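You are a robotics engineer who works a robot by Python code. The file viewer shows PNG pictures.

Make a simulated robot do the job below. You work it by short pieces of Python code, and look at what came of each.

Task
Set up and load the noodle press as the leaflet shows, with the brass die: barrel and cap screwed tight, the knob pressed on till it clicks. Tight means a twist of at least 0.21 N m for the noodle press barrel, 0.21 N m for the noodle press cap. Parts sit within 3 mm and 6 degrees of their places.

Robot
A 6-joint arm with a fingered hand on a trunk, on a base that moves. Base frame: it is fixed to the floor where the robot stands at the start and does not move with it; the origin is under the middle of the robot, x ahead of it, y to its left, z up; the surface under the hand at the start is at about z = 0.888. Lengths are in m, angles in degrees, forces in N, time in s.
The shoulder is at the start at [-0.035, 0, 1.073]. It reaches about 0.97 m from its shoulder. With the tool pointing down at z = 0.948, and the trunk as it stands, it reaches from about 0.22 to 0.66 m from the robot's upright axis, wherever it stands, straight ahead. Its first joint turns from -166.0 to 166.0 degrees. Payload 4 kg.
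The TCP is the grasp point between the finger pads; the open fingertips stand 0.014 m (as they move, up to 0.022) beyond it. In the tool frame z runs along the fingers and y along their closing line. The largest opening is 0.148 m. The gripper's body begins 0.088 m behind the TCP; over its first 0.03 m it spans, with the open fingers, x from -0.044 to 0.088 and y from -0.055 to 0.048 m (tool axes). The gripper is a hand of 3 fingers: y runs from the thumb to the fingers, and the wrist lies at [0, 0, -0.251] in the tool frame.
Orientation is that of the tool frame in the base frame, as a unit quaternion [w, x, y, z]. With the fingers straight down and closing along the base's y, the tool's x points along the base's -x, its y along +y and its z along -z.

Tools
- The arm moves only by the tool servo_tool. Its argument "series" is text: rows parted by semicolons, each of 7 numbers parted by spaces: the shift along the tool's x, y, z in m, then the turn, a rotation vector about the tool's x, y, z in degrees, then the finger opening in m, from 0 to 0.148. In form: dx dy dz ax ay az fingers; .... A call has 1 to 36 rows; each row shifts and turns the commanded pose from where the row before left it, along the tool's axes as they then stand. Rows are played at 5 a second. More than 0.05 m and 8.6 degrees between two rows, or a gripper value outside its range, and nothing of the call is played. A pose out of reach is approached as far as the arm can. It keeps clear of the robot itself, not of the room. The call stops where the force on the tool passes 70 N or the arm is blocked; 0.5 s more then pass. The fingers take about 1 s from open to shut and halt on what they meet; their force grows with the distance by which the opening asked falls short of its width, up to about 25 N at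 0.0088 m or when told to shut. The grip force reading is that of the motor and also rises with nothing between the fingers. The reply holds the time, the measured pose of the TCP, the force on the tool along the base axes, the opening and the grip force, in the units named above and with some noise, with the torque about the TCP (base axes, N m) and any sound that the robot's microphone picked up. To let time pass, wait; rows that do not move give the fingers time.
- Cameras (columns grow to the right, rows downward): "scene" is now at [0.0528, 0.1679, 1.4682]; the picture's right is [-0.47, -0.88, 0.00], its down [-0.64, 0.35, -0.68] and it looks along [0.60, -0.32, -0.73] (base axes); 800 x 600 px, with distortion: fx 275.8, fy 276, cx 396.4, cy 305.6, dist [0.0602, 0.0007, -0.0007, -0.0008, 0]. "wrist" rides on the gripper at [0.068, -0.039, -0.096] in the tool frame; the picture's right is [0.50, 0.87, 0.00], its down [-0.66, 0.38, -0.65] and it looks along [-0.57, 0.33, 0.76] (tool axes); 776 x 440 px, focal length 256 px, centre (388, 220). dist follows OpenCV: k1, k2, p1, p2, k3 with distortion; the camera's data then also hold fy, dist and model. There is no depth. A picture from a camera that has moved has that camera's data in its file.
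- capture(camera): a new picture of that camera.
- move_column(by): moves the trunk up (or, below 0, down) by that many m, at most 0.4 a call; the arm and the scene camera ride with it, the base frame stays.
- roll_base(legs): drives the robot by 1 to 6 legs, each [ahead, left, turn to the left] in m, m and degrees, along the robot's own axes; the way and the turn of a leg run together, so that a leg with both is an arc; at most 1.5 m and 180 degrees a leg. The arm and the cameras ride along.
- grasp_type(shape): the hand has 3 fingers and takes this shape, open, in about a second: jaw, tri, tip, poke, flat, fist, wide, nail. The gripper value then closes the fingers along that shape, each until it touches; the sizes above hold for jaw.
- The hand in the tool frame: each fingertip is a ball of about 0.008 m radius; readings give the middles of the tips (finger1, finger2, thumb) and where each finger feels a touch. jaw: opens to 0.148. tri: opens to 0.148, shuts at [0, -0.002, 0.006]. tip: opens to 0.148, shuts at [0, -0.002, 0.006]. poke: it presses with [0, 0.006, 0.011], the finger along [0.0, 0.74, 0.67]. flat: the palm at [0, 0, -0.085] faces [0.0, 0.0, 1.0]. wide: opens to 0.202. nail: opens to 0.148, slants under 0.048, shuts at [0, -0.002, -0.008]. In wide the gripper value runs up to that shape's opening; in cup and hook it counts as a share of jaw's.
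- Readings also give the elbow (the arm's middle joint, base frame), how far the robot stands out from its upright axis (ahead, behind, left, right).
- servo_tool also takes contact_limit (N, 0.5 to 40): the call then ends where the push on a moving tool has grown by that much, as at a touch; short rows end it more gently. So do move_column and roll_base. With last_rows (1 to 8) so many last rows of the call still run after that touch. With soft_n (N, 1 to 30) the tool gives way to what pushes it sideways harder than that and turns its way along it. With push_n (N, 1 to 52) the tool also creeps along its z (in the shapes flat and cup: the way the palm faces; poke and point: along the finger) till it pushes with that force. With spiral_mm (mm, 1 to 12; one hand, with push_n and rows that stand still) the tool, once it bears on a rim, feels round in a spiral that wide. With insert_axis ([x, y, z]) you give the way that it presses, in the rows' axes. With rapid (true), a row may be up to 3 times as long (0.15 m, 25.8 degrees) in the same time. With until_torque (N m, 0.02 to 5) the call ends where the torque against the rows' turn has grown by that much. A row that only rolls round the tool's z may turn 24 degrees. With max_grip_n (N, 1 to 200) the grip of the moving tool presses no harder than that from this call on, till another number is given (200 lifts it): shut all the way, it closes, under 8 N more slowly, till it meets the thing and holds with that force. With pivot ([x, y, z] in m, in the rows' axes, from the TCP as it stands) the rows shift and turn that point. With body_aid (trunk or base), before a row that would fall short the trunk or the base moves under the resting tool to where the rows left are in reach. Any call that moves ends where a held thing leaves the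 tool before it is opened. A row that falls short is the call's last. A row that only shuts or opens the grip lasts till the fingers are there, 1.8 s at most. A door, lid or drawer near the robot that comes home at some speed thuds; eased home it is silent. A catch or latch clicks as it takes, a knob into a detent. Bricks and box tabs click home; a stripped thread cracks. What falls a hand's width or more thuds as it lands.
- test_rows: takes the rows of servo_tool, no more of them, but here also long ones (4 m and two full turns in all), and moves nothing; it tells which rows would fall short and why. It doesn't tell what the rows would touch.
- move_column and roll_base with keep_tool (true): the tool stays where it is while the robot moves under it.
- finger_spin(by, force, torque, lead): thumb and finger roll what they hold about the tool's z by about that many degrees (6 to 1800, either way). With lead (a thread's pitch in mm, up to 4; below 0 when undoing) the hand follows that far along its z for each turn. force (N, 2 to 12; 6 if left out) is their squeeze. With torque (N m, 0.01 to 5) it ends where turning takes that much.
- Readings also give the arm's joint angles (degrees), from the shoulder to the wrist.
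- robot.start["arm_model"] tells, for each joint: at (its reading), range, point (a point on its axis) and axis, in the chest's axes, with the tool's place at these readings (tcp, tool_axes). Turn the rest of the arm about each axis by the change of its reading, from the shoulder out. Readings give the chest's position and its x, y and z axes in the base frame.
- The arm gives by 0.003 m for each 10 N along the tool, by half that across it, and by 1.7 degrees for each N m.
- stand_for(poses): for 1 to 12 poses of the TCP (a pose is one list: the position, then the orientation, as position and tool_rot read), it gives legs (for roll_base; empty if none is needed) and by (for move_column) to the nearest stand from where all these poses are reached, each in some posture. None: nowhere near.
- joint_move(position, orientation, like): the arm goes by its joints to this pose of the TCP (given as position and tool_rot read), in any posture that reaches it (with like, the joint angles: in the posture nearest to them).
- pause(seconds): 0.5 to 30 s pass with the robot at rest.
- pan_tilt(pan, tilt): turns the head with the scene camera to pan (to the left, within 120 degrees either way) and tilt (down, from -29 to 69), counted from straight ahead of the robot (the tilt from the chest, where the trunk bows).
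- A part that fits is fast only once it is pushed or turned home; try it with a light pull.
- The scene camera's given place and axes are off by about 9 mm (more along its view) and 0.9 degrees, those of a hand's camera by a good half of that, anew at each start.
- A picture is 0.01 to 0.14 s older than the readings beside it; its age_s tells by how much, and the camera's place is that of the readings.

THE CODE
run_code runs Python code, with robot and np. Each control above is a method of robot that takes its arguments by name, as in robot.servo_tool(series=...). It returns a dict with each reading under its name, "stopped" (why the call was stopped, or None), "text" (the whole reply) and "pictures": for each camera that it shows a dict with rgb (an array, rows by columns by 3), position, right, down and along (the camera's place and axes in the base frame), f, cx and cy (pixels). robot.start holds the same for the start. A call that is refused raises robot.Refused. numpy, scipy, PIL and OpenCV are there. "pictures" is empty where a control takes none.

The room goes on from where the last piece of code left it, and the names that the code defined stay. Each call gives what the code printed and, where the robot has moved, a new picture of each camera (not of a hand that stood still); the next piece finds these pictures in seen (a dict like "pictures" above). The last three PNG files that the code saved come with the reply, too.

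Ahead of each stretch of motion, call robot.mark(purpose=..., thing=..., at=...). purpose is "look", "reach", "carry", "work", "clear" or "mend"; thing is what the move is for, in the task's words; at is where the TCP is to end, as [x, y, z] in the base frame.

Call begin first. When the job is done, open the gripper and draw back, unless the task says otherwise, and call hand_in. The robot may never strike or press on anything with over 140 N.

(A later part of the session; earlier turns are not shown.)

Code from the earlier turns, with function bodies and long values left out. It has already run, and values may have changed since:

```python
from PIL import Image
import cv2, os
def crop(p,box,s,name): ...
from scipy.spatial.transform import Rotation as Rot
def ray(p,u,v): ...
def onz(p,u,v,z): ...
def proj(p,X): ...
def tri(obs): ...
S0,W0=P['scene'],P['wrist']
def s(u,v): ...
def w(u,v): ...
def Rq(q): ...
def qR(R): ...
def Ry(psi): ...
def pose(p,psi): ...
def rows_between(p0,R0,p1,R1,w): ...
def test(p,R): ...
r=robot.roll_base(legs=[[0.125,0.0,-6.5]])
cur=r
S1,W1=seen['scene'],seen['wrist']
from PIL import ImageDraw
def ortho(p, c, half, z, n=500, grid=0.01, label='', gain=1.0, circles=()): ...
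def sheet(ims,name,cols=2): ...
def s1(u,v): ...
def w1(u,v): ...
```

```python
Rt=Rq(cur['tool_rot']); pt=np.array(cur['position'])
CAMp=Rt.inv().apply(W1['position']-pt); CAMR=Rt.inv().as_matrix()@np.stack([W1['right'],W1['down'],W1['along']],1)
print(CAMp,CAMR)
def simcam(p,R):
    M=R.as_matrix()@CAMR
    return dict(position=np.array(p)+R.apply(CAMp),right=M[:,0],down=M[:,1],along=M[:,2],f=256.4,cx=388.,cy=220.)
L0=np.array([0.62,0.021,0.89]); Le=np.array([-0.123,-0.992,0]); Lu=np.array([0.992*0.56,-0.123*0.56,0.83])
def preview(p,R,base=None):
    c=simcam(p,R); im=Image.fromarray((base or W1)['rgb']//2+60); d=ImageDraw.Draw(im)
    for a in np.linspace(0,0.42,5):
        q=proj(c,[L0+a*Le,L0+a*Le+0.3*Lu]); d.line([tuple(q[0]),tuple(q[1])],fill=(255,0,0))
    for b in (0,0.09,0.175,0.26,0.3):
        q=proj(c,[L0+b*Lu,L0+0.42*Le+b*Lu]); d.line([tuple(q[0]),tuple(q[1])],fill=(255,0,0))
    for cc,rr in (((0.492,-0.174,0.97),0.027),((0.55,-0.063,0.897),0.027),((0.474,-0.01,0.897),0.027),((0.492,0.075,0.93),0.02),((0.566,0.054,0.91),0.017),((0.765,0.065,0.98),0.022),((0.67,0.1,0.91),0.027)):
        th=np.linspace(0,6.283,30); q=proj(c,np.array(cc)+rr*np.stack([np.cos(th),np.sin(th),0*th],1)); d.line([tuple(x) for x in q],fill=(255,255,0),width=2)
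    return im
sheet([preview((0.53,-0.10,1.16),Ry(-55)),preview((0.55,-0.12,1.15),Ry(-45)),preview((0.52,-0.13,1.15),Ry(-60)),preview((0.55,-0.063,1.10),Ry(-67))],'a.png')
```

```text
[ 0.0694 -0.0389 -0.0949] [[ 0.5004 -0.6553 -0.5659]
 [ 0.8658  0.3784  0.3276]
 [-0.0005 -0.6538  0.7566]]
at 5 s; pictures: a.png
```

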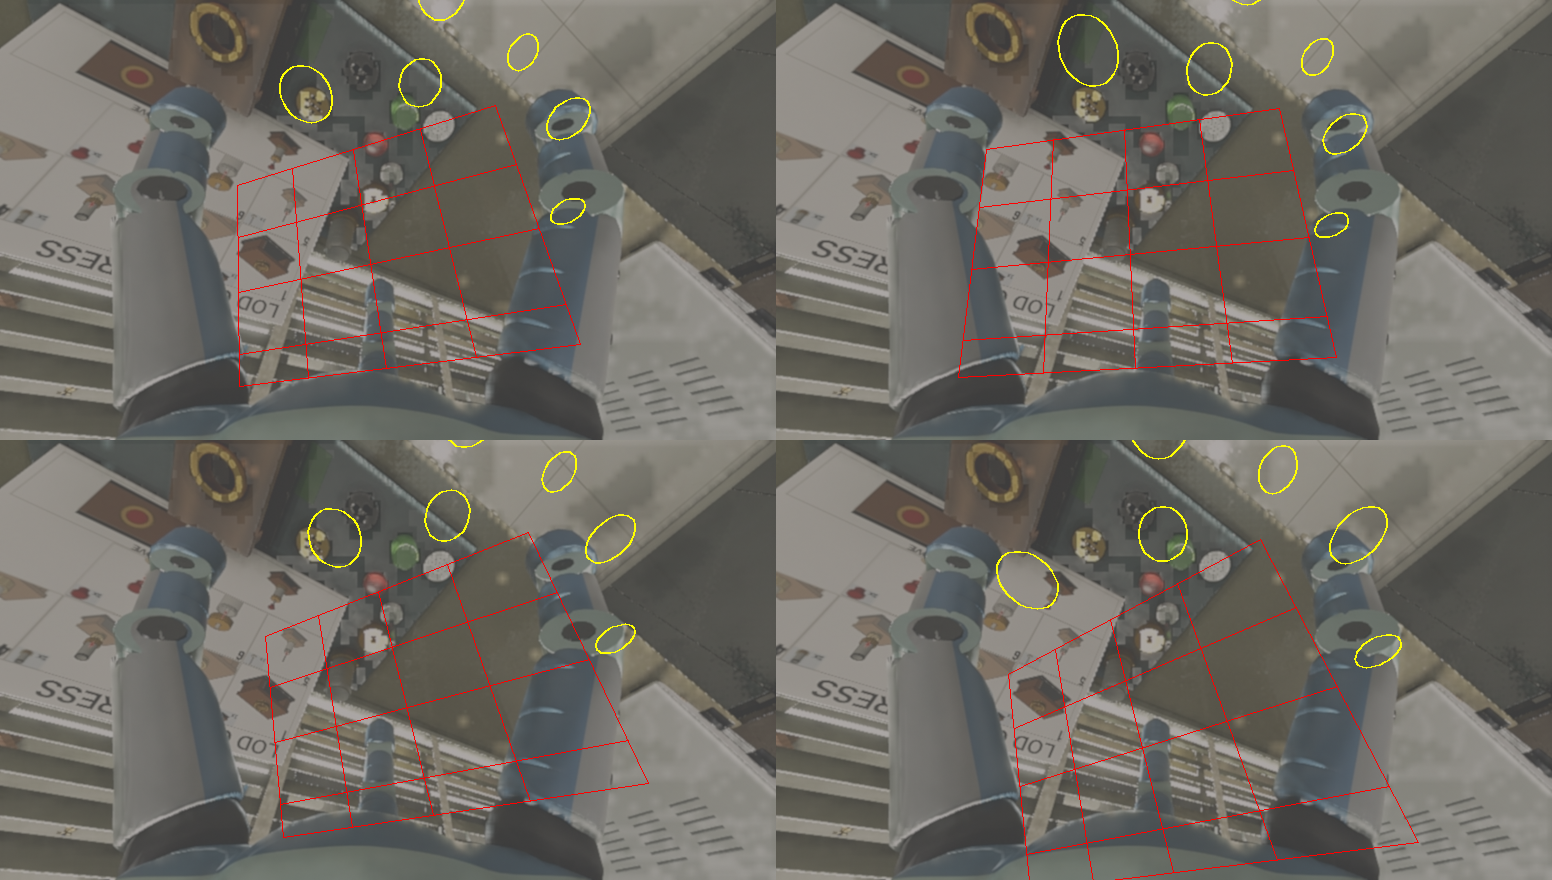

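```python
LOG=[]
def state():
    return np.array(cur['position']),Rq(cur['tool_rot'])
def yaw(R=None):
    R=R or state()[1]; x=R.apply([-1,0,0]); return np.degrees(np.arctan2(x[1],x[0]))
def fmt(rows): return '; '.join(' '.join('%.5f'%x for x in r_) for r_ in rows)
def plan(wps,vmax=0.035,amax=8.0,start=None,w0=None,ease=True,smooth=0.0):
    """wps: list of (p,R,w). rows along the (optionally rounded) polyline with eased speed"""
    p0,R0=start or state(); w0=WID if w0 is None else w0
    pts=[(np.array(p0,float),R0,w0)]+[(np.array(p,float),R,w_) for p,R,w_ in wps]
    P_=[];Q_=[];W_=[]
    for (a,Ra,wa),(b,Rb,wb) in zip(pts[:-1],pts[1:]):
        rv=(Ra.inv()*Rb).as_rotvec(degrees=True)
        L=max(np.linalg.norm(b-a)/vmax,np.linalg.norm(rv)/amax,0.05); n=max(int(L*40),2)
        for t in np.arange(n)/n:
            P_.append(a+(b-a)*t);Q_.append(Ra*Rot.from_rotvec(rv*t,degrees=True));W_.append(wa+(wb-wa)*t)
    P_.append(pts[-1][0]);Q_.append(pts[-1][1]);W_.append(pts[-1][2])
    P_=np.array(P_)
    if smooth>0:
        k=int(smooth*40); ext=np.vstack([2*P_[0]-P_[k:0:-1],P_,2*P_[-1]-P_[-2:-k-2:-1]])
        P_=np.stack([np.convolve(ext[:,i],np.ones(2*k+1)/(2*k+1),'valid') for i in range(3)],1)
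    N=len(P_)-1; L=N/40.
    n=int(np.ceil(L+(2 if ease else 0)))
    v=np.ones(n)
    if ease and n>=4: v[0]=v[-1]=0.3; v[1]=v[-2]=0.7
    elif ease and n==3: v[0]=v[-1]=0.5
    sidx=np.round(np.cumsum(v)/v.sum()*N).astype(int)
    rows=[];pp,RR=pts[0][0],R0
    for i in sidx:
        rows.append(list(RR.inv().apply(P_[i]-pp))+list((RR.inv()*Q_[i]).as_rotvec(degrees=True))+[W_[i]]); pp,RR=P_[i],Q_[i]
    return rows
def show(r):
    print('t',r['time'],'pos',r['position'],'yaw %.1f'%yaw(Rq(r['tool_rot'])),'tilt',Rq(r['tool_rot']).apply([0,0,1])[:2].round(4),'F',r['contact_force'],'T',r['torque'],'w',r['width'],'g',r['gripper_force'],'j',r['joint angles'])
    known=('time','position','tool_rot','contact_force','torque','width','gripper_force','shape','joint angles','elbow','trunk travel','robot x','stands out','chest','head pan')
    for l in r['text'].split('\n'):
        if not l.startswith(known): print('   ',l)
def play(rows,quiet=False,**kw):
    global cur,WID
    r=robot.servo_tool(series=fmt(rows),**kw); cur=r; WID=rows[-1][6]; LOG.append(r)
    if not quiet: show(r)
    return r
def go(wps,vmax=0.035,amax=8.0,smooth=0.0,ease=True,**kw):
    return play(plan(wps,vmax,amax,ease=ease,smooth=smooth),**kw)
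WID=0.148
PICS={'S0':S0,'S1':S1,'W0':W0,'W1':W1}
def snap(name,cam='wrist'):
    r=robot.capture(camera=cam); p=dict(r['pictures'][cam]); p['tcp']=np.array(cur['position']); p['R']=Rq(cur['tool_rot']); p['tips']=np.array(cur['fingertips']); PICS[name]=p; return p
robot.mark(purpose="look",thing="leaflet",at=[0.53,-0.10,1.16])
go([((0.53,-0.10,1.16),Ry(-55),0.148)])
W2=snap('W2'); S2=snap('S2','scene')
im=Image.fromarray(W2['rgb']).crop((220,40,600,400)).rotate(180).resize((1330,1260),Image.BICUBIC); im.save('a.png')
```

```text
t 7.5 pos [0.5318, -0.1, 1.1589] yaw -55.1 tilt [0.0054 0.0017] F [0.1, -0.8, 0.0] T [0.0, -0.03, 0.03] w 0.1478 g 0.0 j [7.6, 3.9, 0.0, 85.8, 1.5, 80.5, -48.2]
    fingertips: [[0.0715, 0.0416, 0.0061], [-0.0714, 0.041, 0.0053], [0.0, -0.0821, 0.0064]]
    joints allow a turn about the tool's z of: [220.0, -120.0]
    stops so far: 1
at 8 s; pictures: scene, wrist, a.png
```

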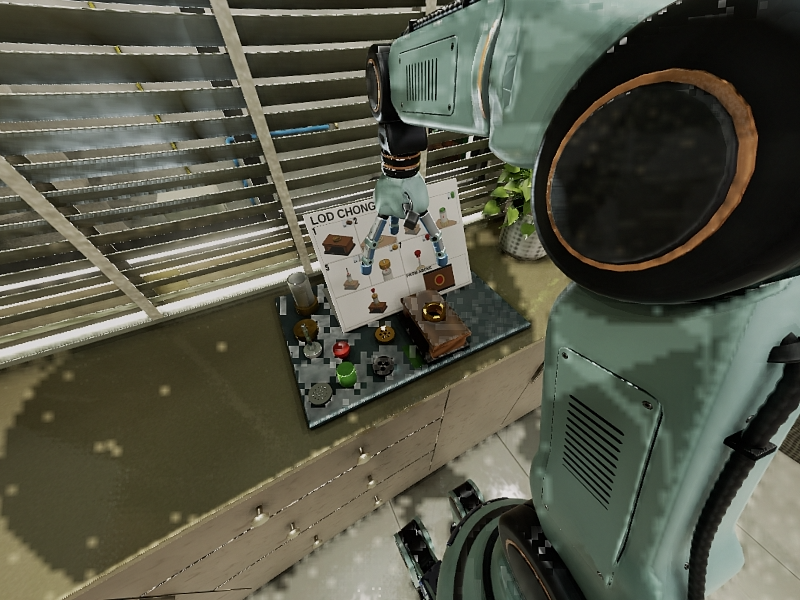

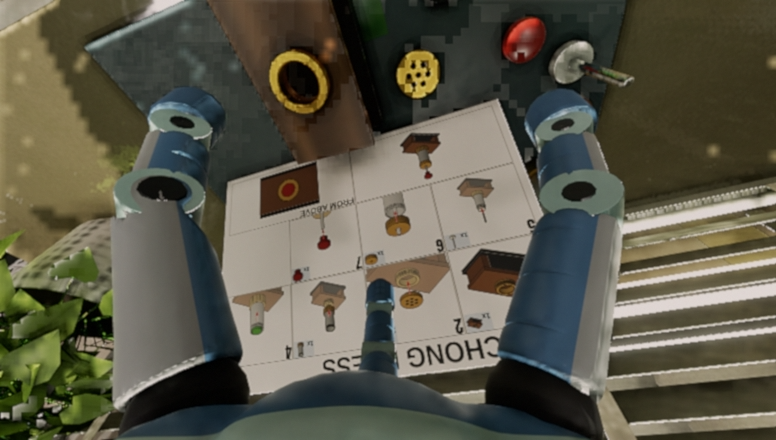

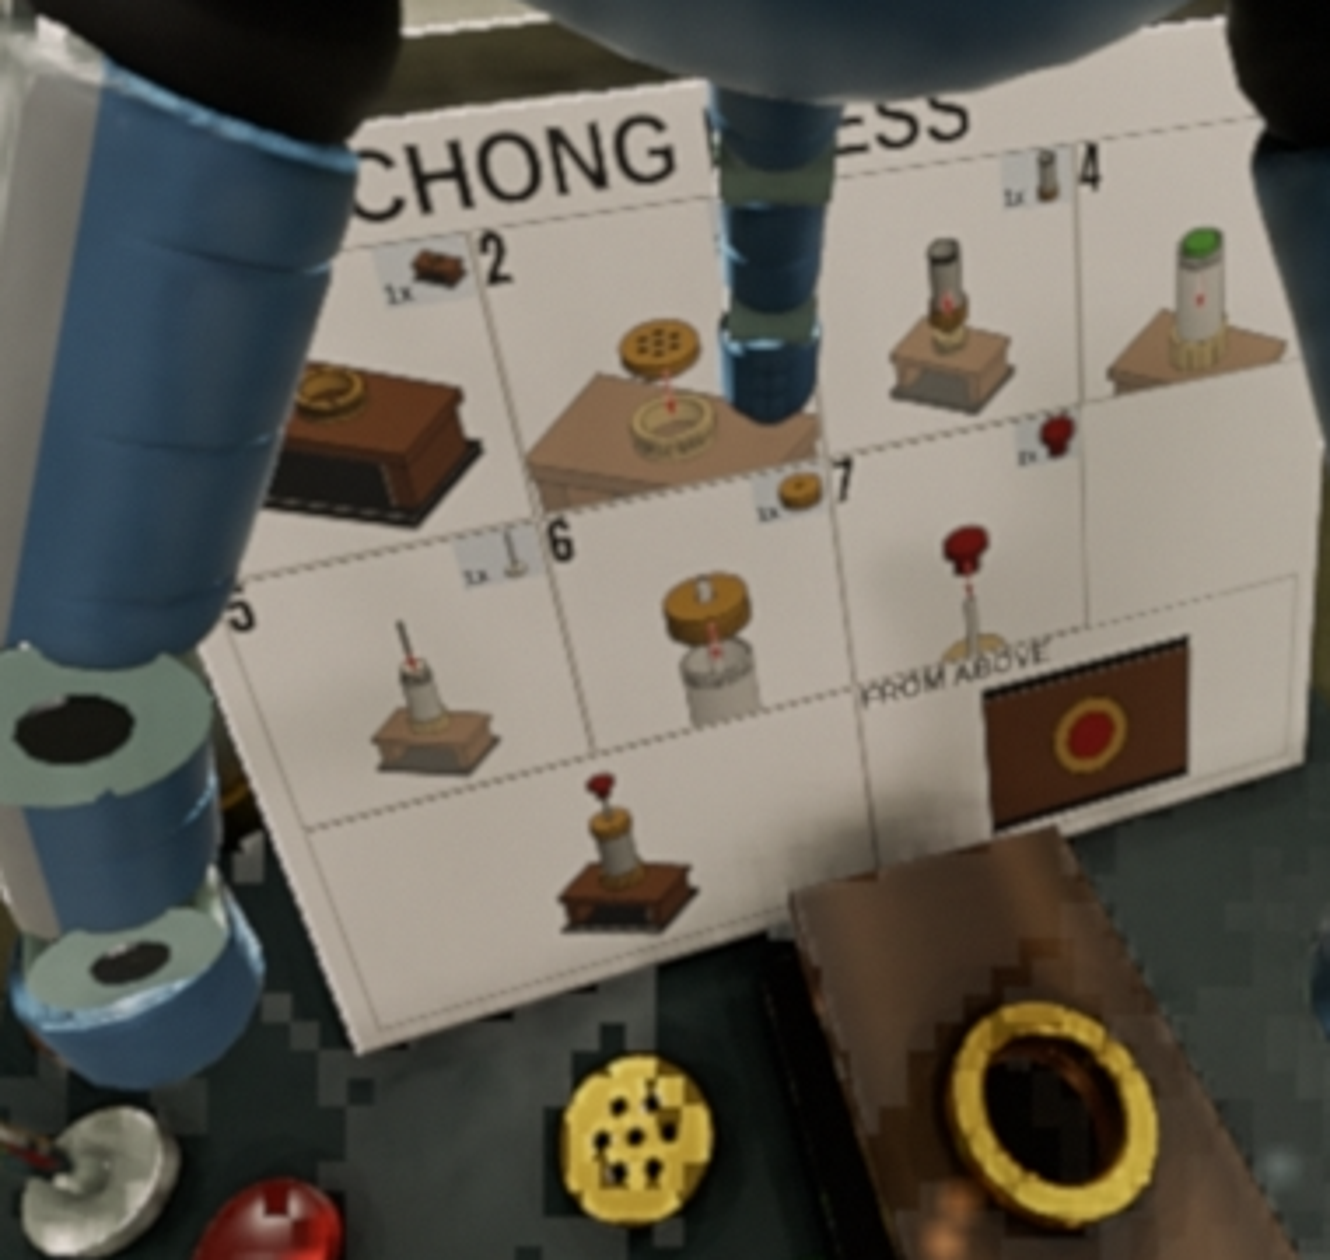

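```python
def snapavg(name,cam='wrist',n=4):
    ps=[snap(name,cam) for i in range(n)]
    p=dict(ps[-1]); p['rgb']=np.mean([q['rgb'].astype(float) for q in ps],0).round().astype(np.uint8)
    for k in ('position','right','down','along'): p[k]=np.mean([q[k] for q in ps],0)
    p['spread']=np.std([q['position'] for q in ps],0)
    PICS[name]=p; return p
W2=snapavg('W2'); print(W2['spread'],W2['position'],W2['R'].inv().apply(W2['position']-W2['tcp']))
def rect(p,O,e,u,W,H,res=0.0005):
    a=(np.arange(int(W/res))+0.5)*res; b=H-(np.arange(int(H/res))+0.5)*res
    X=O+a[None,:,None]*e+b[:,None,None]*u
    uv=proj(p,X.reshape(-1,3)).reshape(len(b),len(a),2).astype(np.float32)
    return cv2.remap(p['rgb'],uv[...,0]-0.5,uv[...,1]-0.5,cv2.INTER_CUBIC),uv
sheet([Image.fromarray(rect(p,L0-0.02*Le-0.02*Lu,Le,Lu,0.46,0.34,0.0007)[0]) for p in (W0,W1,W2,S2)],'a.png')
im=Image.fromarray(W2['rgb']).crop((375,245,455,320)).rotate(180).resize((960,900),Image.LANCZOS); im.save('b.png')
sheet([ortho(W2,(0.492,-0.175),0.05,0.97),ortho(W2,(0.55,-0.063),0.05,0.9),ortho(W2,(0.565,0.054),0.05,0.91,gain=1.3),ortho(W2,(0.61,0.11),0.05,0.9,gain=1.3)],'c.png')
```

```text
[0. 0. 0.] [ 0.4585 -0.0655  1.2546] [ 0.0701 -0.0399 -0.096 ]
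at 8 s; pictures: a.png, b.png, c.png
```

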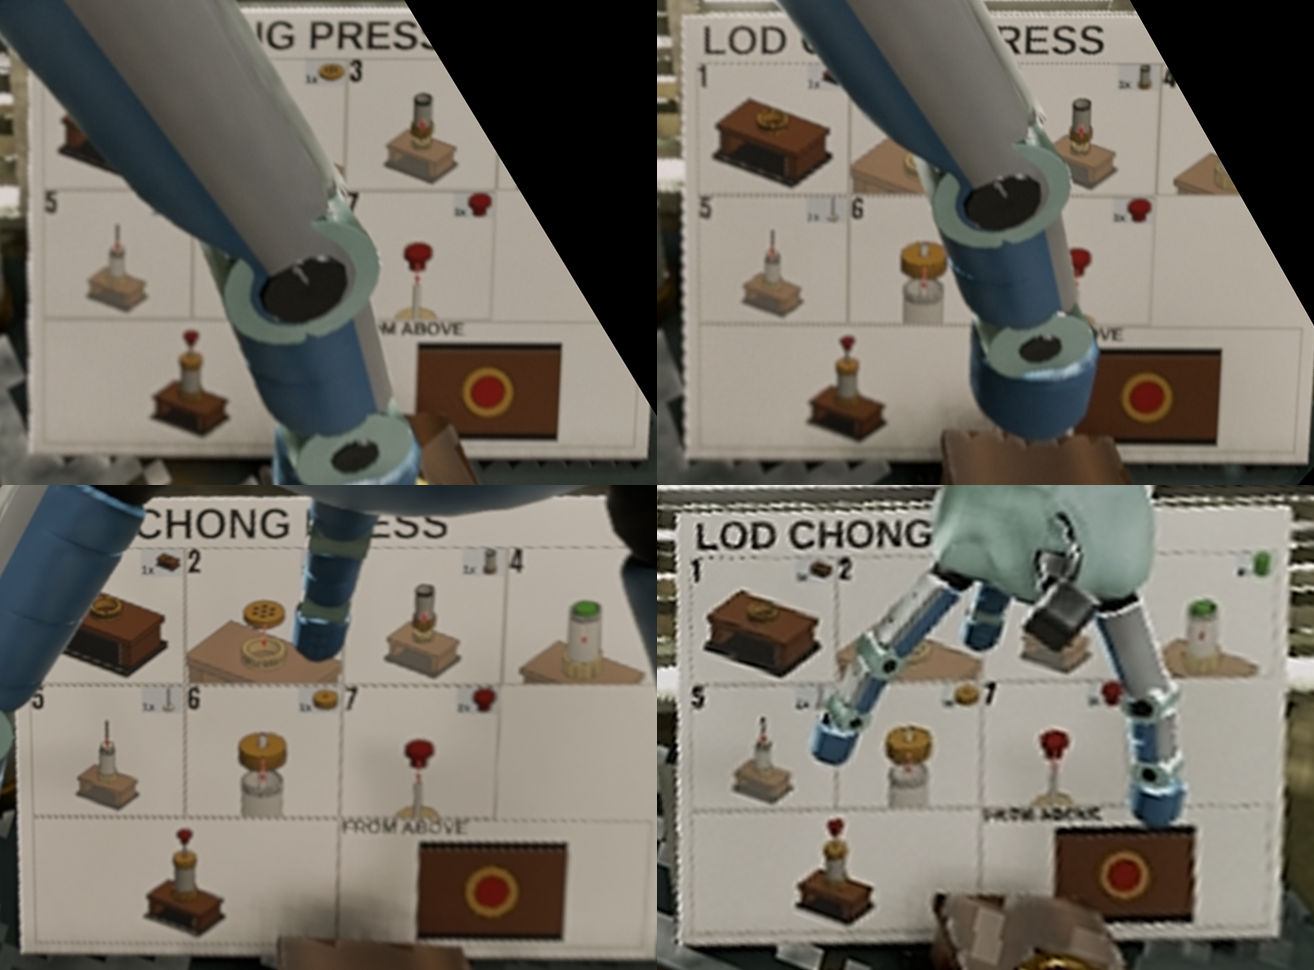

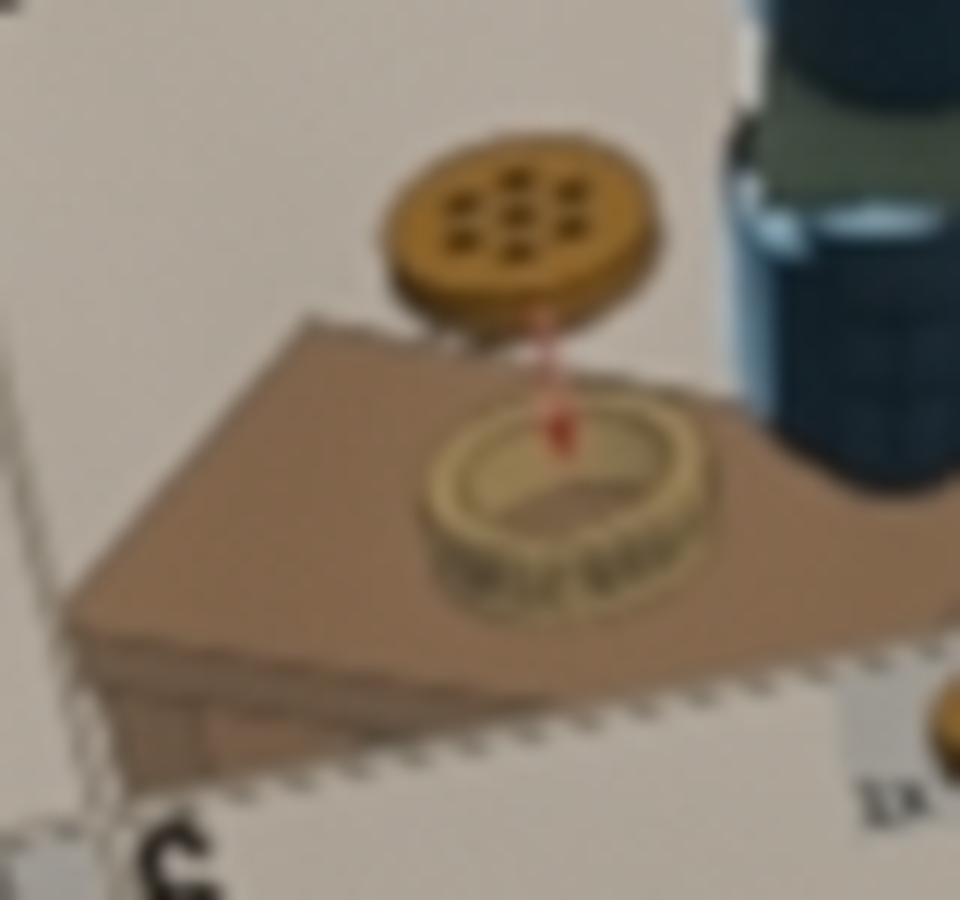

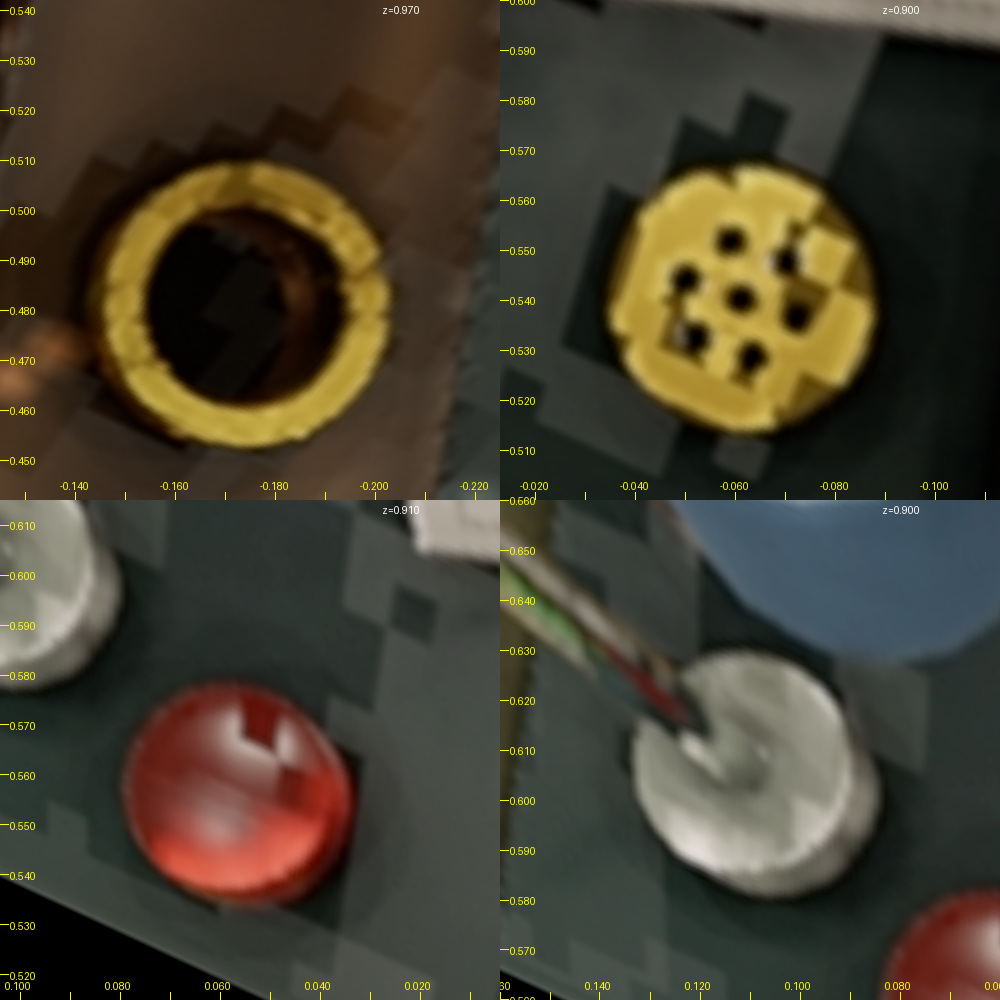

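```python
robot.mark(purpose="reach",thing="brass die",at=[0.544,-0.063,0.905])
go([((0.543,-0.063,1.03),Ry(-67),0.085)])
W3=snapavg('W3'); print(W3['R'].inv().apply(W3['position']-W3['tcp']))
sheet([ortho(W3,(0.485,-0.175),0.05,0.97),ortho(W3,(0.545,-0.063),0.05,0.9)],'c.png')
```

```text
t 9.2 pos [0.5402, -0.0621, 1.0313] yaw -67.0 tilt [-0.005  -0.0039] F [0.3, 0.3, 0.8] T [0.0, 0.0, -0.01] w 0.0863 g 5.3 j [1.9, 9.1, 0.0, 99.9, 0.1, 61.6, -30.6]
    fingertips: [[0.0407, 0.0245, 0.0053], [-0.041, 0.0243, 0.0044], [0.0001, -0.0535, 0.0061]]
    joints allow a turn about the tool's z of: [200.0, -140.0]
    stops so far: 1
[ 0.0676 -0.0399 -0.096 ]
at 9 s; pictures: scene, wrist, c.png
```

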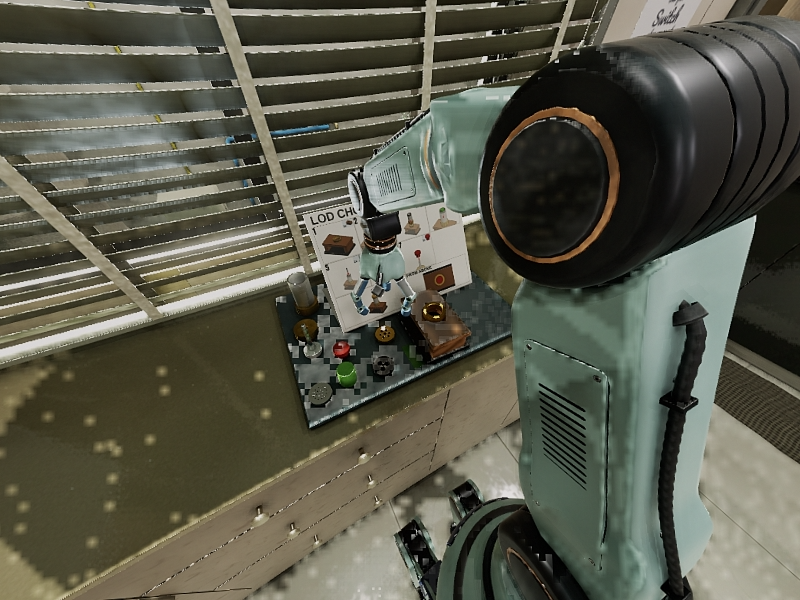

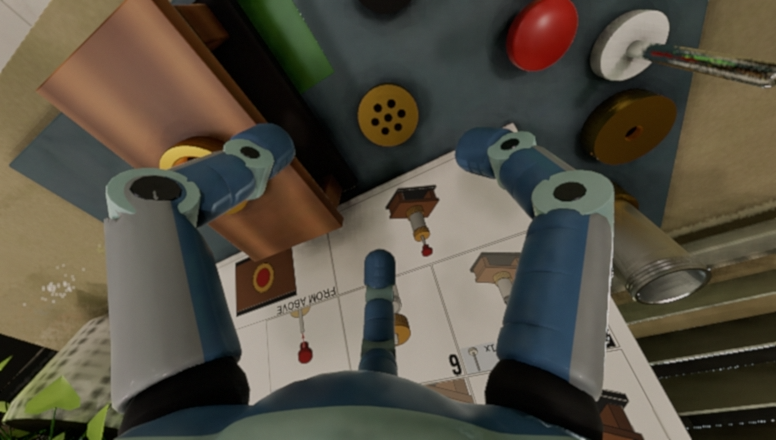

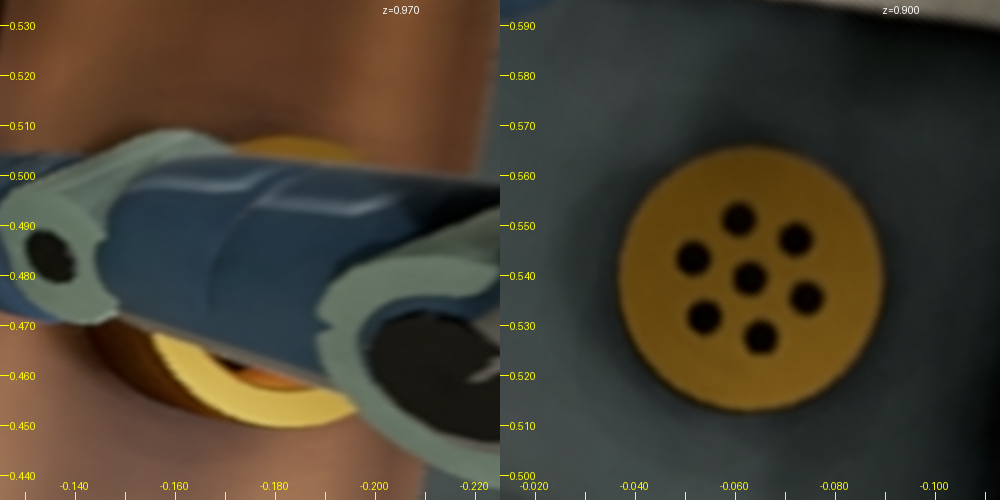

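```python
from scipy.optimize import least_squares
# commanded pose bookkeeping
m1=LOG[0]; pm1=np.array(m1['position']); Rm1=Rq(m1['tool_rot'])
Rc=Ry(-55)*Rm1.inv()*Ry(-67); pc=np.array([0.53,-0.10,1.16])+(Ry(-55)*Rm1.inv()).apply(np.array([0.543,-0.063,1.03])-pm1)
CMD=[pc,Rc]; print(pc,Rc.apply([0,0,1]))
res=0.0007; O_=L0-0.02*Le-0.02*Lu
RC={k:rect(PICS[k],O_,Le,Lu,0.46,0.34,res) for k in ('W0','W1','W2','W3','S2')}
sheet([Image.fromarray(RC[k][0]) for k in ('W2','W3')],'a.png')
def gray(im): return cv2.GaussianBlur(im.astype(np.float32).mean(2)+0.5*(im[...,0].astype(np.float32)-im[...,2]),(0,0),1.2)
G={k:gray(v[0]) for k,v in RC.items()}
# feature patches in W2's rectified picture
feats=[(185,360),(185,400),(185,420),(106,260),(106,300),(262,262),(262,300),(420,268),(420,310),(483,212),(325,213),(490,405),(425,362),(562,362),(562,445),(422,135),(422,170),(370,343),(440,343),(195,212),(350,212),(195,78),(165,78),(130,150),(167,215),(490,78),(516,78),(200,35),(250,35),(420,35),(262,170),(262,128),(36,332),(35,452),(340,333)]
OBS={}
for i,(u,v) in enumerate(feats):
    h=16; T=G['W2'][v-h:v+h+1,u-h:u+h+1]
    o={'W2':RC['W2'][1][v,u].astype(float)}
    for k in ('W0','W1','W3'):
        s_=22; u0,v0=max(u-h-s_,0),max(v-h-s_,0)
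        A=G[k][v0:v+h+s_+1,u0:u+h+s_+1]; m=cv2.matchTemplate(A,T,cv2.TM_CCOEFF_NORMED)
        _,mx,_,(a,b)=cv2.minMaxLoc(m)
        if mx>0.9 and 0<a<m.shape[1]-1 and 0<b<m.shape[0]-1:
            da=0.5*(m[b,a-1]-m[b,a+1])/(m[b,a-1]-2*m[b,a]+m[b,a+1]); db=0.5*(m[b-1,a]-m[b+1,a])/(m[b-1,a]-2*m[b,a]+m[b+1,a])
            uu,vv=u0+a+da+h,v0+b+db+h
            o[k]=np.array([cv2.getRectSubPix(RC[k][1][...,j].copy(),(1,1),(float(uu),float(vv)))[0,0] for j in (0,1)],float)
    if len(o)>1: OBS['L%d'%i]=o
print({k:list(v) for k,v in OBS.items()})
```

```text
[ 0.5404 -0.0632  1.031 ] [-0.0054 -0.0017 -1.    ]
{'L0': ['W2', 'W0', 'W1', 'W3'], 'L1': ['W2', 'W0', 'W1', 'W3'], 'L2': ['W2', 'W0', 'W1', 'W3'], 'L3': ['W2', 'W0', 'W1'], 'L4': ['W2', 'W0', 'W1', 'W3'], 'L5': ['W2', 'W1'], 'L6': ['W2', 'W1'], 'L7': ['W2', 'W0', 'W3'], 'L8': ['W2', 'W0', 'W3'], 'L9': ['W2', 'W0', 'W1'], 'L11': ['W2', 'W0', 'W1', 'W3'], 'L12': ['W2', 'W0', 'W3'], 'L13': ['W2', 'W0', 'W1', 'W3'], 'L14': ['W2', 'W0', 'W1', 'W3'], 'L15': ['W2', 'W0', 'W1'], 'L16': ['W2', 'W0'], 'L17': ['W2', 'W3'], 'L18': ['W2', 'W0', 'W3'], 'L19': ['W2', 'W1', 'W3'], 'L21': ['W2', 'W3'], 'L23': ['W2', 'W1'], 'L24': ['W2', 'W1'], 'L25': ['W2', 'W0', 'W1'], 'L32': ['W2', 'W0', 'W1'], 'L33': ['W2', 'W1'], 'L34': ['W2', 'W3']}
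at 9 s; pictures: a.png
```

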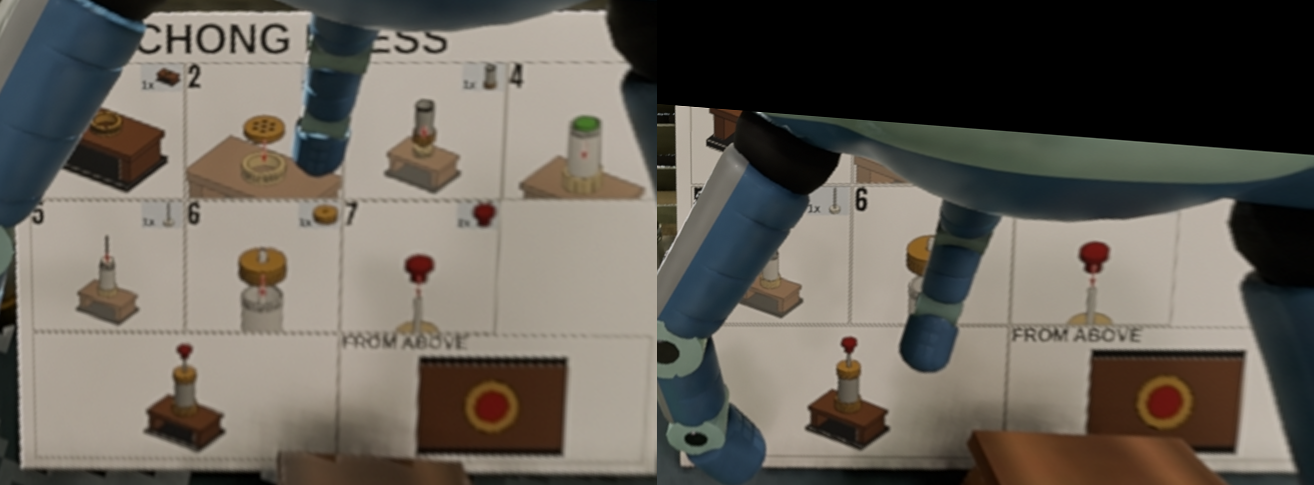

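```python
def ob(k,x,y,z): return proj(PICS[k],[x,y,z])[0]
OBS['die']={'W3':ob('W3',.5394,-.063,.9),'W2':ob('W2',.5404,-.0612,.9),'W1':ob('W1',.5489,-.0659,.893),'W0':ob('W0',.5528,-.0673,.893)}
OBS['neck']={'W2':ob('W2',.4812,-.1742,.97),'W1':ob('W1',.4875,-.1777,.97),'W3':ob('W3',.4788,-.183,.97)}
OBS['matc']={'W0':np.array([1042,393])/2.5,'W1':np.array([150+1143/3.5,380/3.5])}
def corr(p,d,e=None):
    M=np.stack([p['right'],p['down'],p['along']],1); U,_,V=np.linalg.svd(M); M=U@V
    q=dict(p); q['position']=p['position']+M@d[:3]; M2=M@Rot.from_rotvec(d[3:6]).as_matrix()
    if e is not None:
        q['position']=q['position']+e[:3]; M2=Rot.from_rotvec(e[3:]).as_matrix()@M2
    q['right'],q['down'],q['along']=M2.T
    if len(d)>6: q['f']=p['f']*(1+d[6])
    return q
def BA(OBS,sig=0.4,sp=0.0003,sr=0.0005,verbose=True):
    names=list(OBS); views=sorted({k for o in OBS.values() for k in o})
    X0=np.array([tri([(PICS[k],*uv) for k,uv in OBS[n].items()])[0] for n in names])
    nv=len(views)
    def f(x):
        d=x[:6]; E=x[6:6+6*nv].reshape(nv,6); X=x[6+6*nv:].reshape(-1,3)
        out=[d[:3]/0.003,d[3:]/0.005]
        for j,k in enumerate(views):
            c=corr(PICS[k],d,E[j]); idx=[i for i,n in enumerate(names) if k in OBS[n]]
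            out.append(((proj(c,X[idx])-np.array([OBS[names[i]][k] for i in idx]))/sig).ravel())
            m=5 if k=='W0' else 1
            out+= [E[j,:3]/(sp*m),E[j,3:]/(sr*m)]
        return np.concatenate(out)
    s_=least_squares(f,np.r_[np.zeros(6+6*nv),X0.ravel()],loss='soft_l1',x_scale=0.001)
    C=np.linalg.inv(s_.jac.T@s_.jac); sd=np.sqrt(np.diag(C))
    X=dict(zip(names,s_.x[6+6*nv:].reshape(-1,3))); SD=dict(zip(names,sd[6+6*nv:].reshape(-1,3)))
    if verbose:
        print('d mm',s_.x[:3]*1000,'+-',sd[:3]*1000,'deg',np.degrees(s_.x[3:6]),'+-',np.degrees(sd[3:6]),'rms',np.sqrt(np.mean(s_.fun**2)))
        print('in tool axes',CAMR@s_.x[:3]*1000)
        for j,k in enumerate(views): print(k,(s_.x[6+6*j:9+6*j]*1000).round(2),np.degrees(s_.x[9+6*j:12+6*j]).round(3))
        for n in names:
            if not n.startswith('L'): print(n,X[n],SD[n]*1000)
    return s_.x[:6],X
DC,XX=BA(OBS)
Lp=np.array([v for k,v in XX.items() if k.startswith('L')]); c0=Lp.mean(0); U,Sg,V=np.linalg.svd(Lp-c0); print(c0,V[2],((Lp-c0)@V[2]*1000).round(1))
```

```text
d mm [4.0969 0.9539 0.3882] +- [1.2007 2.2546 2.4612] deg [-0.0161  0.3343 -0.1137] +- [0.1114 0.2652 0.2374] rms 0.793812218672049
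in tool axes [ 1.2054  4.0353 -0.3319]
W0 [-0.72  0.56  0.19] [-0.045 -0.017 -0.011]
W1 [ 0.02  0.06 -0.14] [0.009 0.007 0.006]
W2 [-0.25 -0.73  0.02] [-0.013  0.008 -0.015]
W3 [0.28 0.27 0.11] [ 0.002 -0.008  0.011]
die [ 0.5415 -0.0575  0.9084] [1.2915 1.1722 3.901 ]
neck [ 0.4834 -0.1659  0.9829] [0.9444 1.0312 3.2625]
matc [0.4375 0.1895 0.8961] [2.3302 2.4113 6.2727]
[ 0.6519 -0.1664  1.0053] [-0.8127  0.1139  0.5715] [ -0.8  -2.6  -3.8   7.    2.2   5.3   3.1   3.1   0.4   5.9  -5.2  -1.9
  -2.9  -7.8   9.4   6.5  -0.9  -0.9   7.6 -47.2  11.6   8.4   4.7   2.8
  -3.7  -0. ]
at 9 s; pictures: none, as the robot has not moved
```

```python
def toolcam(d=None):
    c=dict(position=np.array([0.0685,-0.0393,-0.0958]),right=CAMR[:,0],down=CAMR[:,1],along=CAMR[:,2],f=256.4,cx=388.,cy=220.)
    return corr(c,DC if d is None else d)
def fingerrz(u,v,az,off):
    o,d=ray(toolcam(),u,v); a=np.radians(az); er=np.array([np.cos(a),np.sin(a),0]); n=np.array([-np.sin(a),np.cos(a),0])
    sgn=np.sign(o@n); t=(sgn*off-o@n)/(d@n); X=o+t*d; return np.array([X@er,X[2]])
for nm,pts in (('w148',[(565,124),(577,191),(181,121),(162,188)]),('w86',[(511,144),(570,191),(249,151),(155,187)])):
    print(nm,[fingerrz(*q,30 if q[0]>388 else -90,0.011).round(4) for q in pts])
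C=lambda k: corr(PICS[k],DC)
crop(PICS['W3'],(0,0,420,280),3,'a.png')
sheet([ortho(C('W3'),(0.53,-0.12),0.1,0.968,grid=0.02),ortho(C('W2'),(0.53,-0.12),0.1,0.968,grid=0.02),ortho(C('W3'),(0.53,-0.08),0.1,0.9,grid=0.02,gain=1.6),ortho(C('W2'),(0.53,-0.08),0.1,0.9,grid=0.02,gain=1.6)],'b.png')
```

```text
w148 [array([ 0.077 , -0.0145]), array([ 0.0656, -0.0438]), array([ 0.077 , -0.0134]), array([ 0.0654, -0.0428])]
w86 [array([ 0.0611, -0.0119]), array([ 0.0644, -0.043 ]), array([ 0.0564, -0.0131]), array([ 0.0666, -0.0433])]
at 9 s; pictures: a.png, b.png
```

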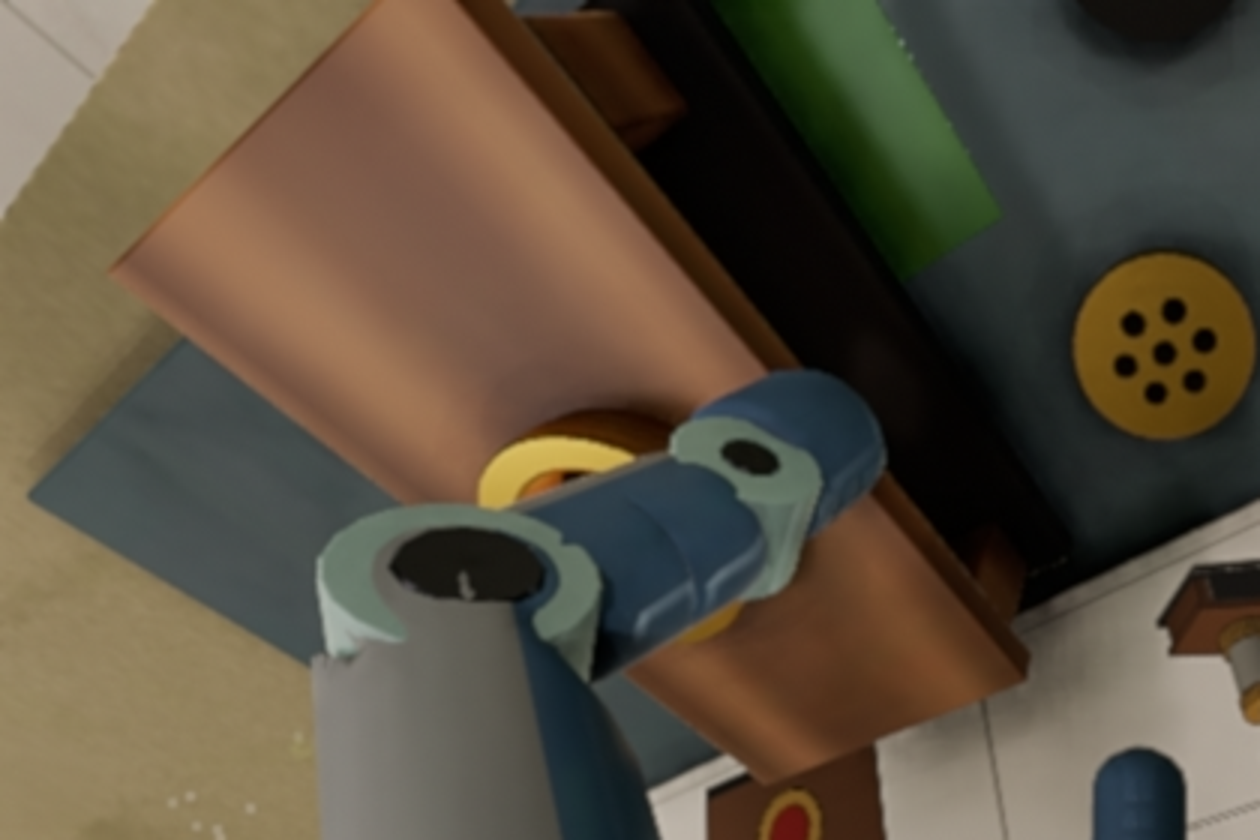

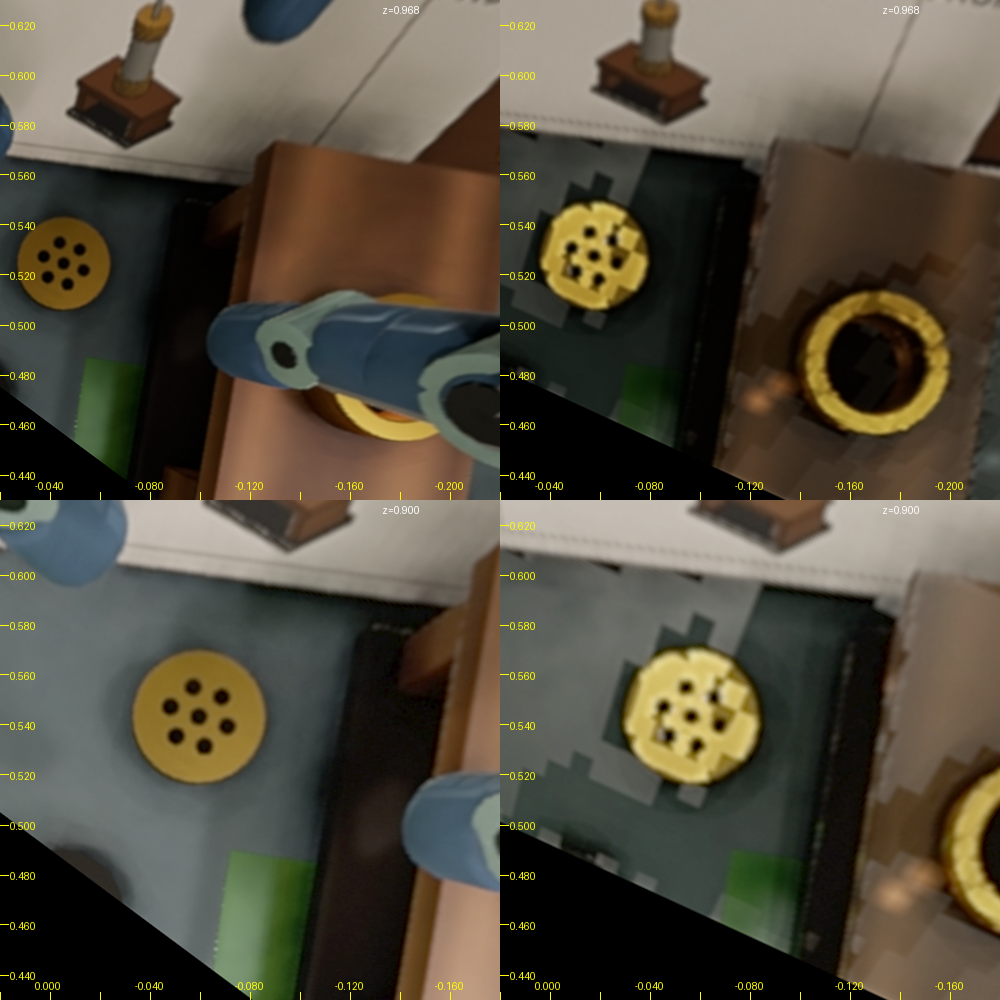

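```python
def play(rows,quiet=False,**kw):
    global cur,WID,CMD
    r=robot.servo_tool(series=fmt(rows),**kw); cur=r; WID=rows[-1][6]; LOG.append(r)
    if r['stopped'] or any(k in kw for k in('push_n','soft_n')):
        CMD=[np.array(r['position']),Rq(r['tool_rot'])]
    else:
        p,R=CMD
        for w_ in rows: p=p+R.apply(w_[:3]); R=R*Rot.from_rotvec(w_[3:6],degrees=True)
        CMD=[p,R]
    if not quiet: show(r); print('    cmd',CMD[0],'yaw %.1f'%yaw(CMD[1]),CMD[1].apply([0,0,1])[:2])
    return r
def go(wps,vmax=0.035,amax=8.0,smooth=0.0,ease=True,extra=(),**kw):
    return play(plan(wps,vmax,amax,start=tuple(CMD),ease=ease,smooth=smooth)+list(extra),**kw)
def still(n,w_=None): return [[0,0,0,0,0,0,WID if w_ is None else w_] for i in range(n)]
def centre(tips=None):
    t=np.array(cur['fingertips'] if tips is None else tips)[:,:2]
    A=2*(t[1:]-t[0]); b=(t[1:]**2).sum(1)-(t[0]**2).sum(); c=np.linalg.solve(A,b); return c,np.linalg.norm(t[0]-c)
DIE=np.array([0.5418,-0.0578]); R_=Ry(-67)
tp=np.r_[DIE,0]-R_.apply([0,-0.0038,0]); print(tp)
go([((tp[0],tp[1],0.99),R_,0.072),((tp[0],tp[1],0.93),R_,0.072)],vmax=0.03)
W4=snapavg('W4')
print(centre())
sheet([ortho(C('W4'),(0.5415,-0.0575),0.05,0.908,circles=[(0.5415,-0.0575,0.026)])],'a.png',1)
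```

```text
[ 0.5453 -0.0563  0.    ]
t 10.8 pos [0.5459, -0.0552, 0.9289] yaw -66.8 tilt [-0.0011  0.0055] F [-0.6, -0.1, 0.3] T [0.0, 0.01, 0.0] w 0.0702 g 0.0 j [1.1, 17.2, 0.0, 106.5, 0.6, 46.7, -30.2]
    fingertips: [[0.0378, 0.0217, 0.0064], [-0.0368, 0.0223, 0.0055], [-0.0001, -0.0437, 0.0055]]
    joints allow a turn about the tool's z of: [200.0, -140.0]
    stops so far: 1
    cmd [ 0.5453 -0.0563  0.93  ] yaw -67.0 [0. 0.]
(array([ 0.0003, -0.0003]), np.float64(0.043439823959546583))
at 11 s; pictures: scene, wrist, a.png
```

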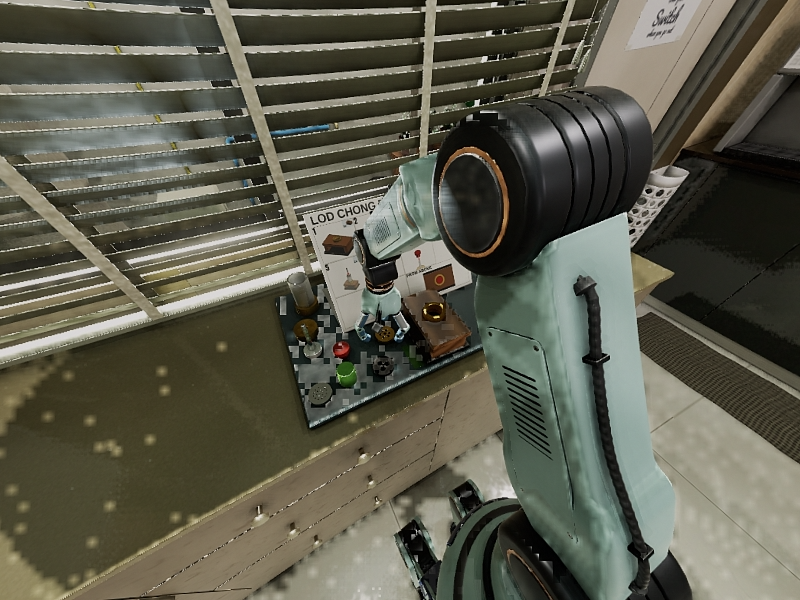

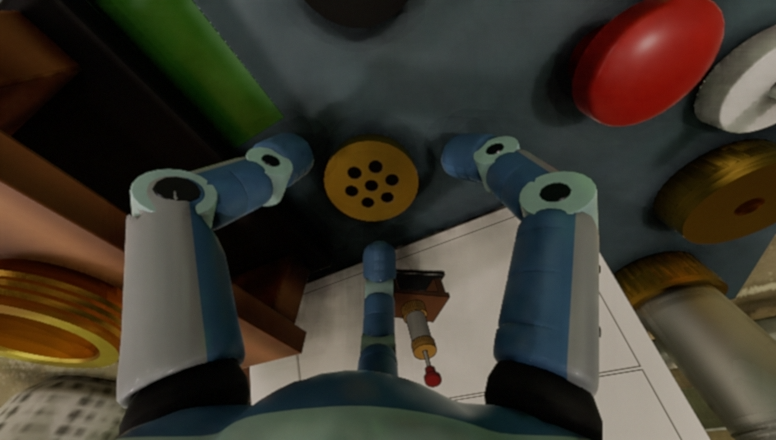

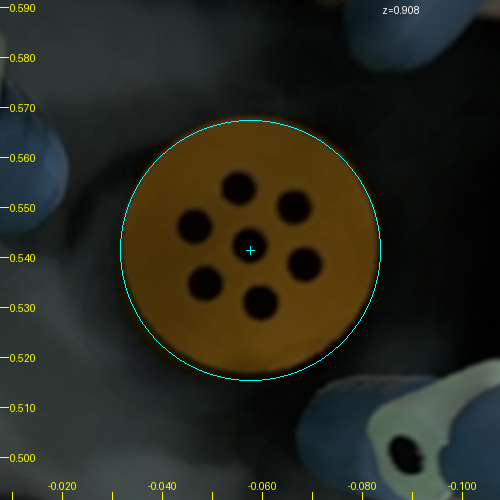

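```python
go([((0.542,-0.0583,0.921),R_,0.068),((0.542,-0.0583,0.903),R_,0.068)],vmax=0.003,ease=False,contact_limit=2.5)
print(centre())
```

```text
t 12.8 pos [0.5415, -0.0585, 0.915] yaw -66.8 tilt [-0.0006  0.0028] F [-0.4, -0.4, 1.0] T [-0.02, -0.01, -0.03] w 0.0684 g 0.0 j [1.5, 18.0, 0.0, 107.9, 0.7, 44.4, -30.7]
    fingertips: [[0.0362, 0.0206, 0.0065], [-0.0368, 0.0223, 0.0055], [-0.0004, -0.0436, 0.0059]]
    touch: [-, [-0.0388, 0.0187, 0.0153], -]
    joints allow a turn about the tool's z of: [200.0, -140.0]
    stops so far: 1
    stopped in row 7: the force on the tool changed by as much as was asked; the commanded pose now lies on the row's line, as far along as the tool got
    cmd [ 0.5415 -0.0585  0.915 ] yaw -66.8 [-0.0006  0.0028]
(array([-0.0008, -0.0008]), np.float64(0.042773524419130696))
at 13 s; pictures: scene, wrist
```

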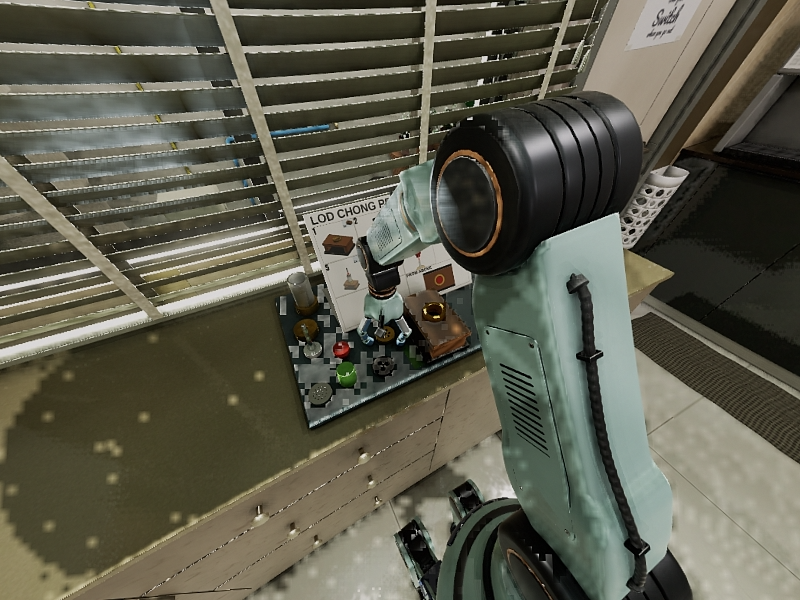

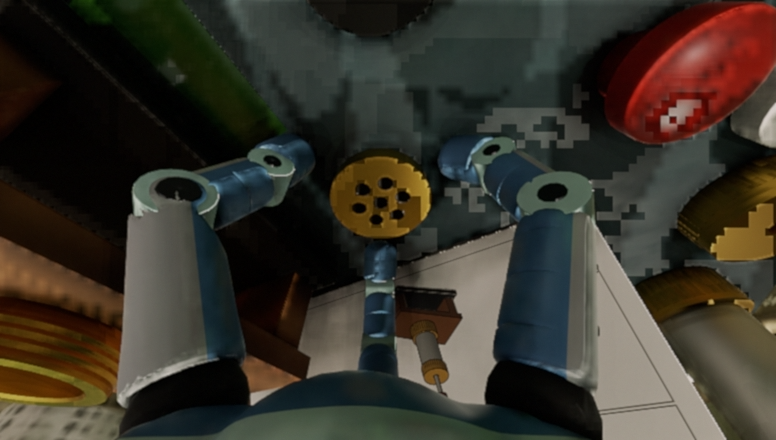

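```python
play([[0,0,-0.0004,0,0,0,0.058],[0,0,0,0,0,0,0.05],[0,0,0,0,0,0,0.04],[0,0,0,0,0,0,0.04]],max_grip_n=12)
print(centre())
W5=snapavg('W5')
```

```text
t 14.3 pos [0.5412, -0.0575, 0.9149] yaw -66.8 tilt [-0.0011  0.0055] F [1.0, 0.6, 0.0] T [-0.03, 0.0, -0.02] w 0.0478 g 12.3 j [1.5, 18.0, 0.0, 107.8, 0.7, 44.5, -30.6]
    mean force: [0.09, -0.15, 0.07]
    fingertips: [[0.0252, 0.0153, 0.0051], [-0.0263, 0.015, 0.0052], [-0.0001, -0.0315, 0.0053]]
    touch: [[0.022, 0.0108, 0.0043], [-0.021, 0.0118, 0.0054], [0.0006, -0.0262, 0.0045]]
    joints allow a turn about the tool's z of: [200.0, -140.0]
    stops so far: 1
    cmd [ 0.5415 -0.0585  0.9154] yaw -66.8 [-0.0006  0.0028]
(array([-0.0005, -0.0011]), np.float64(0.03043283801112837))
at 14 s; pictures: scene, wrist
```

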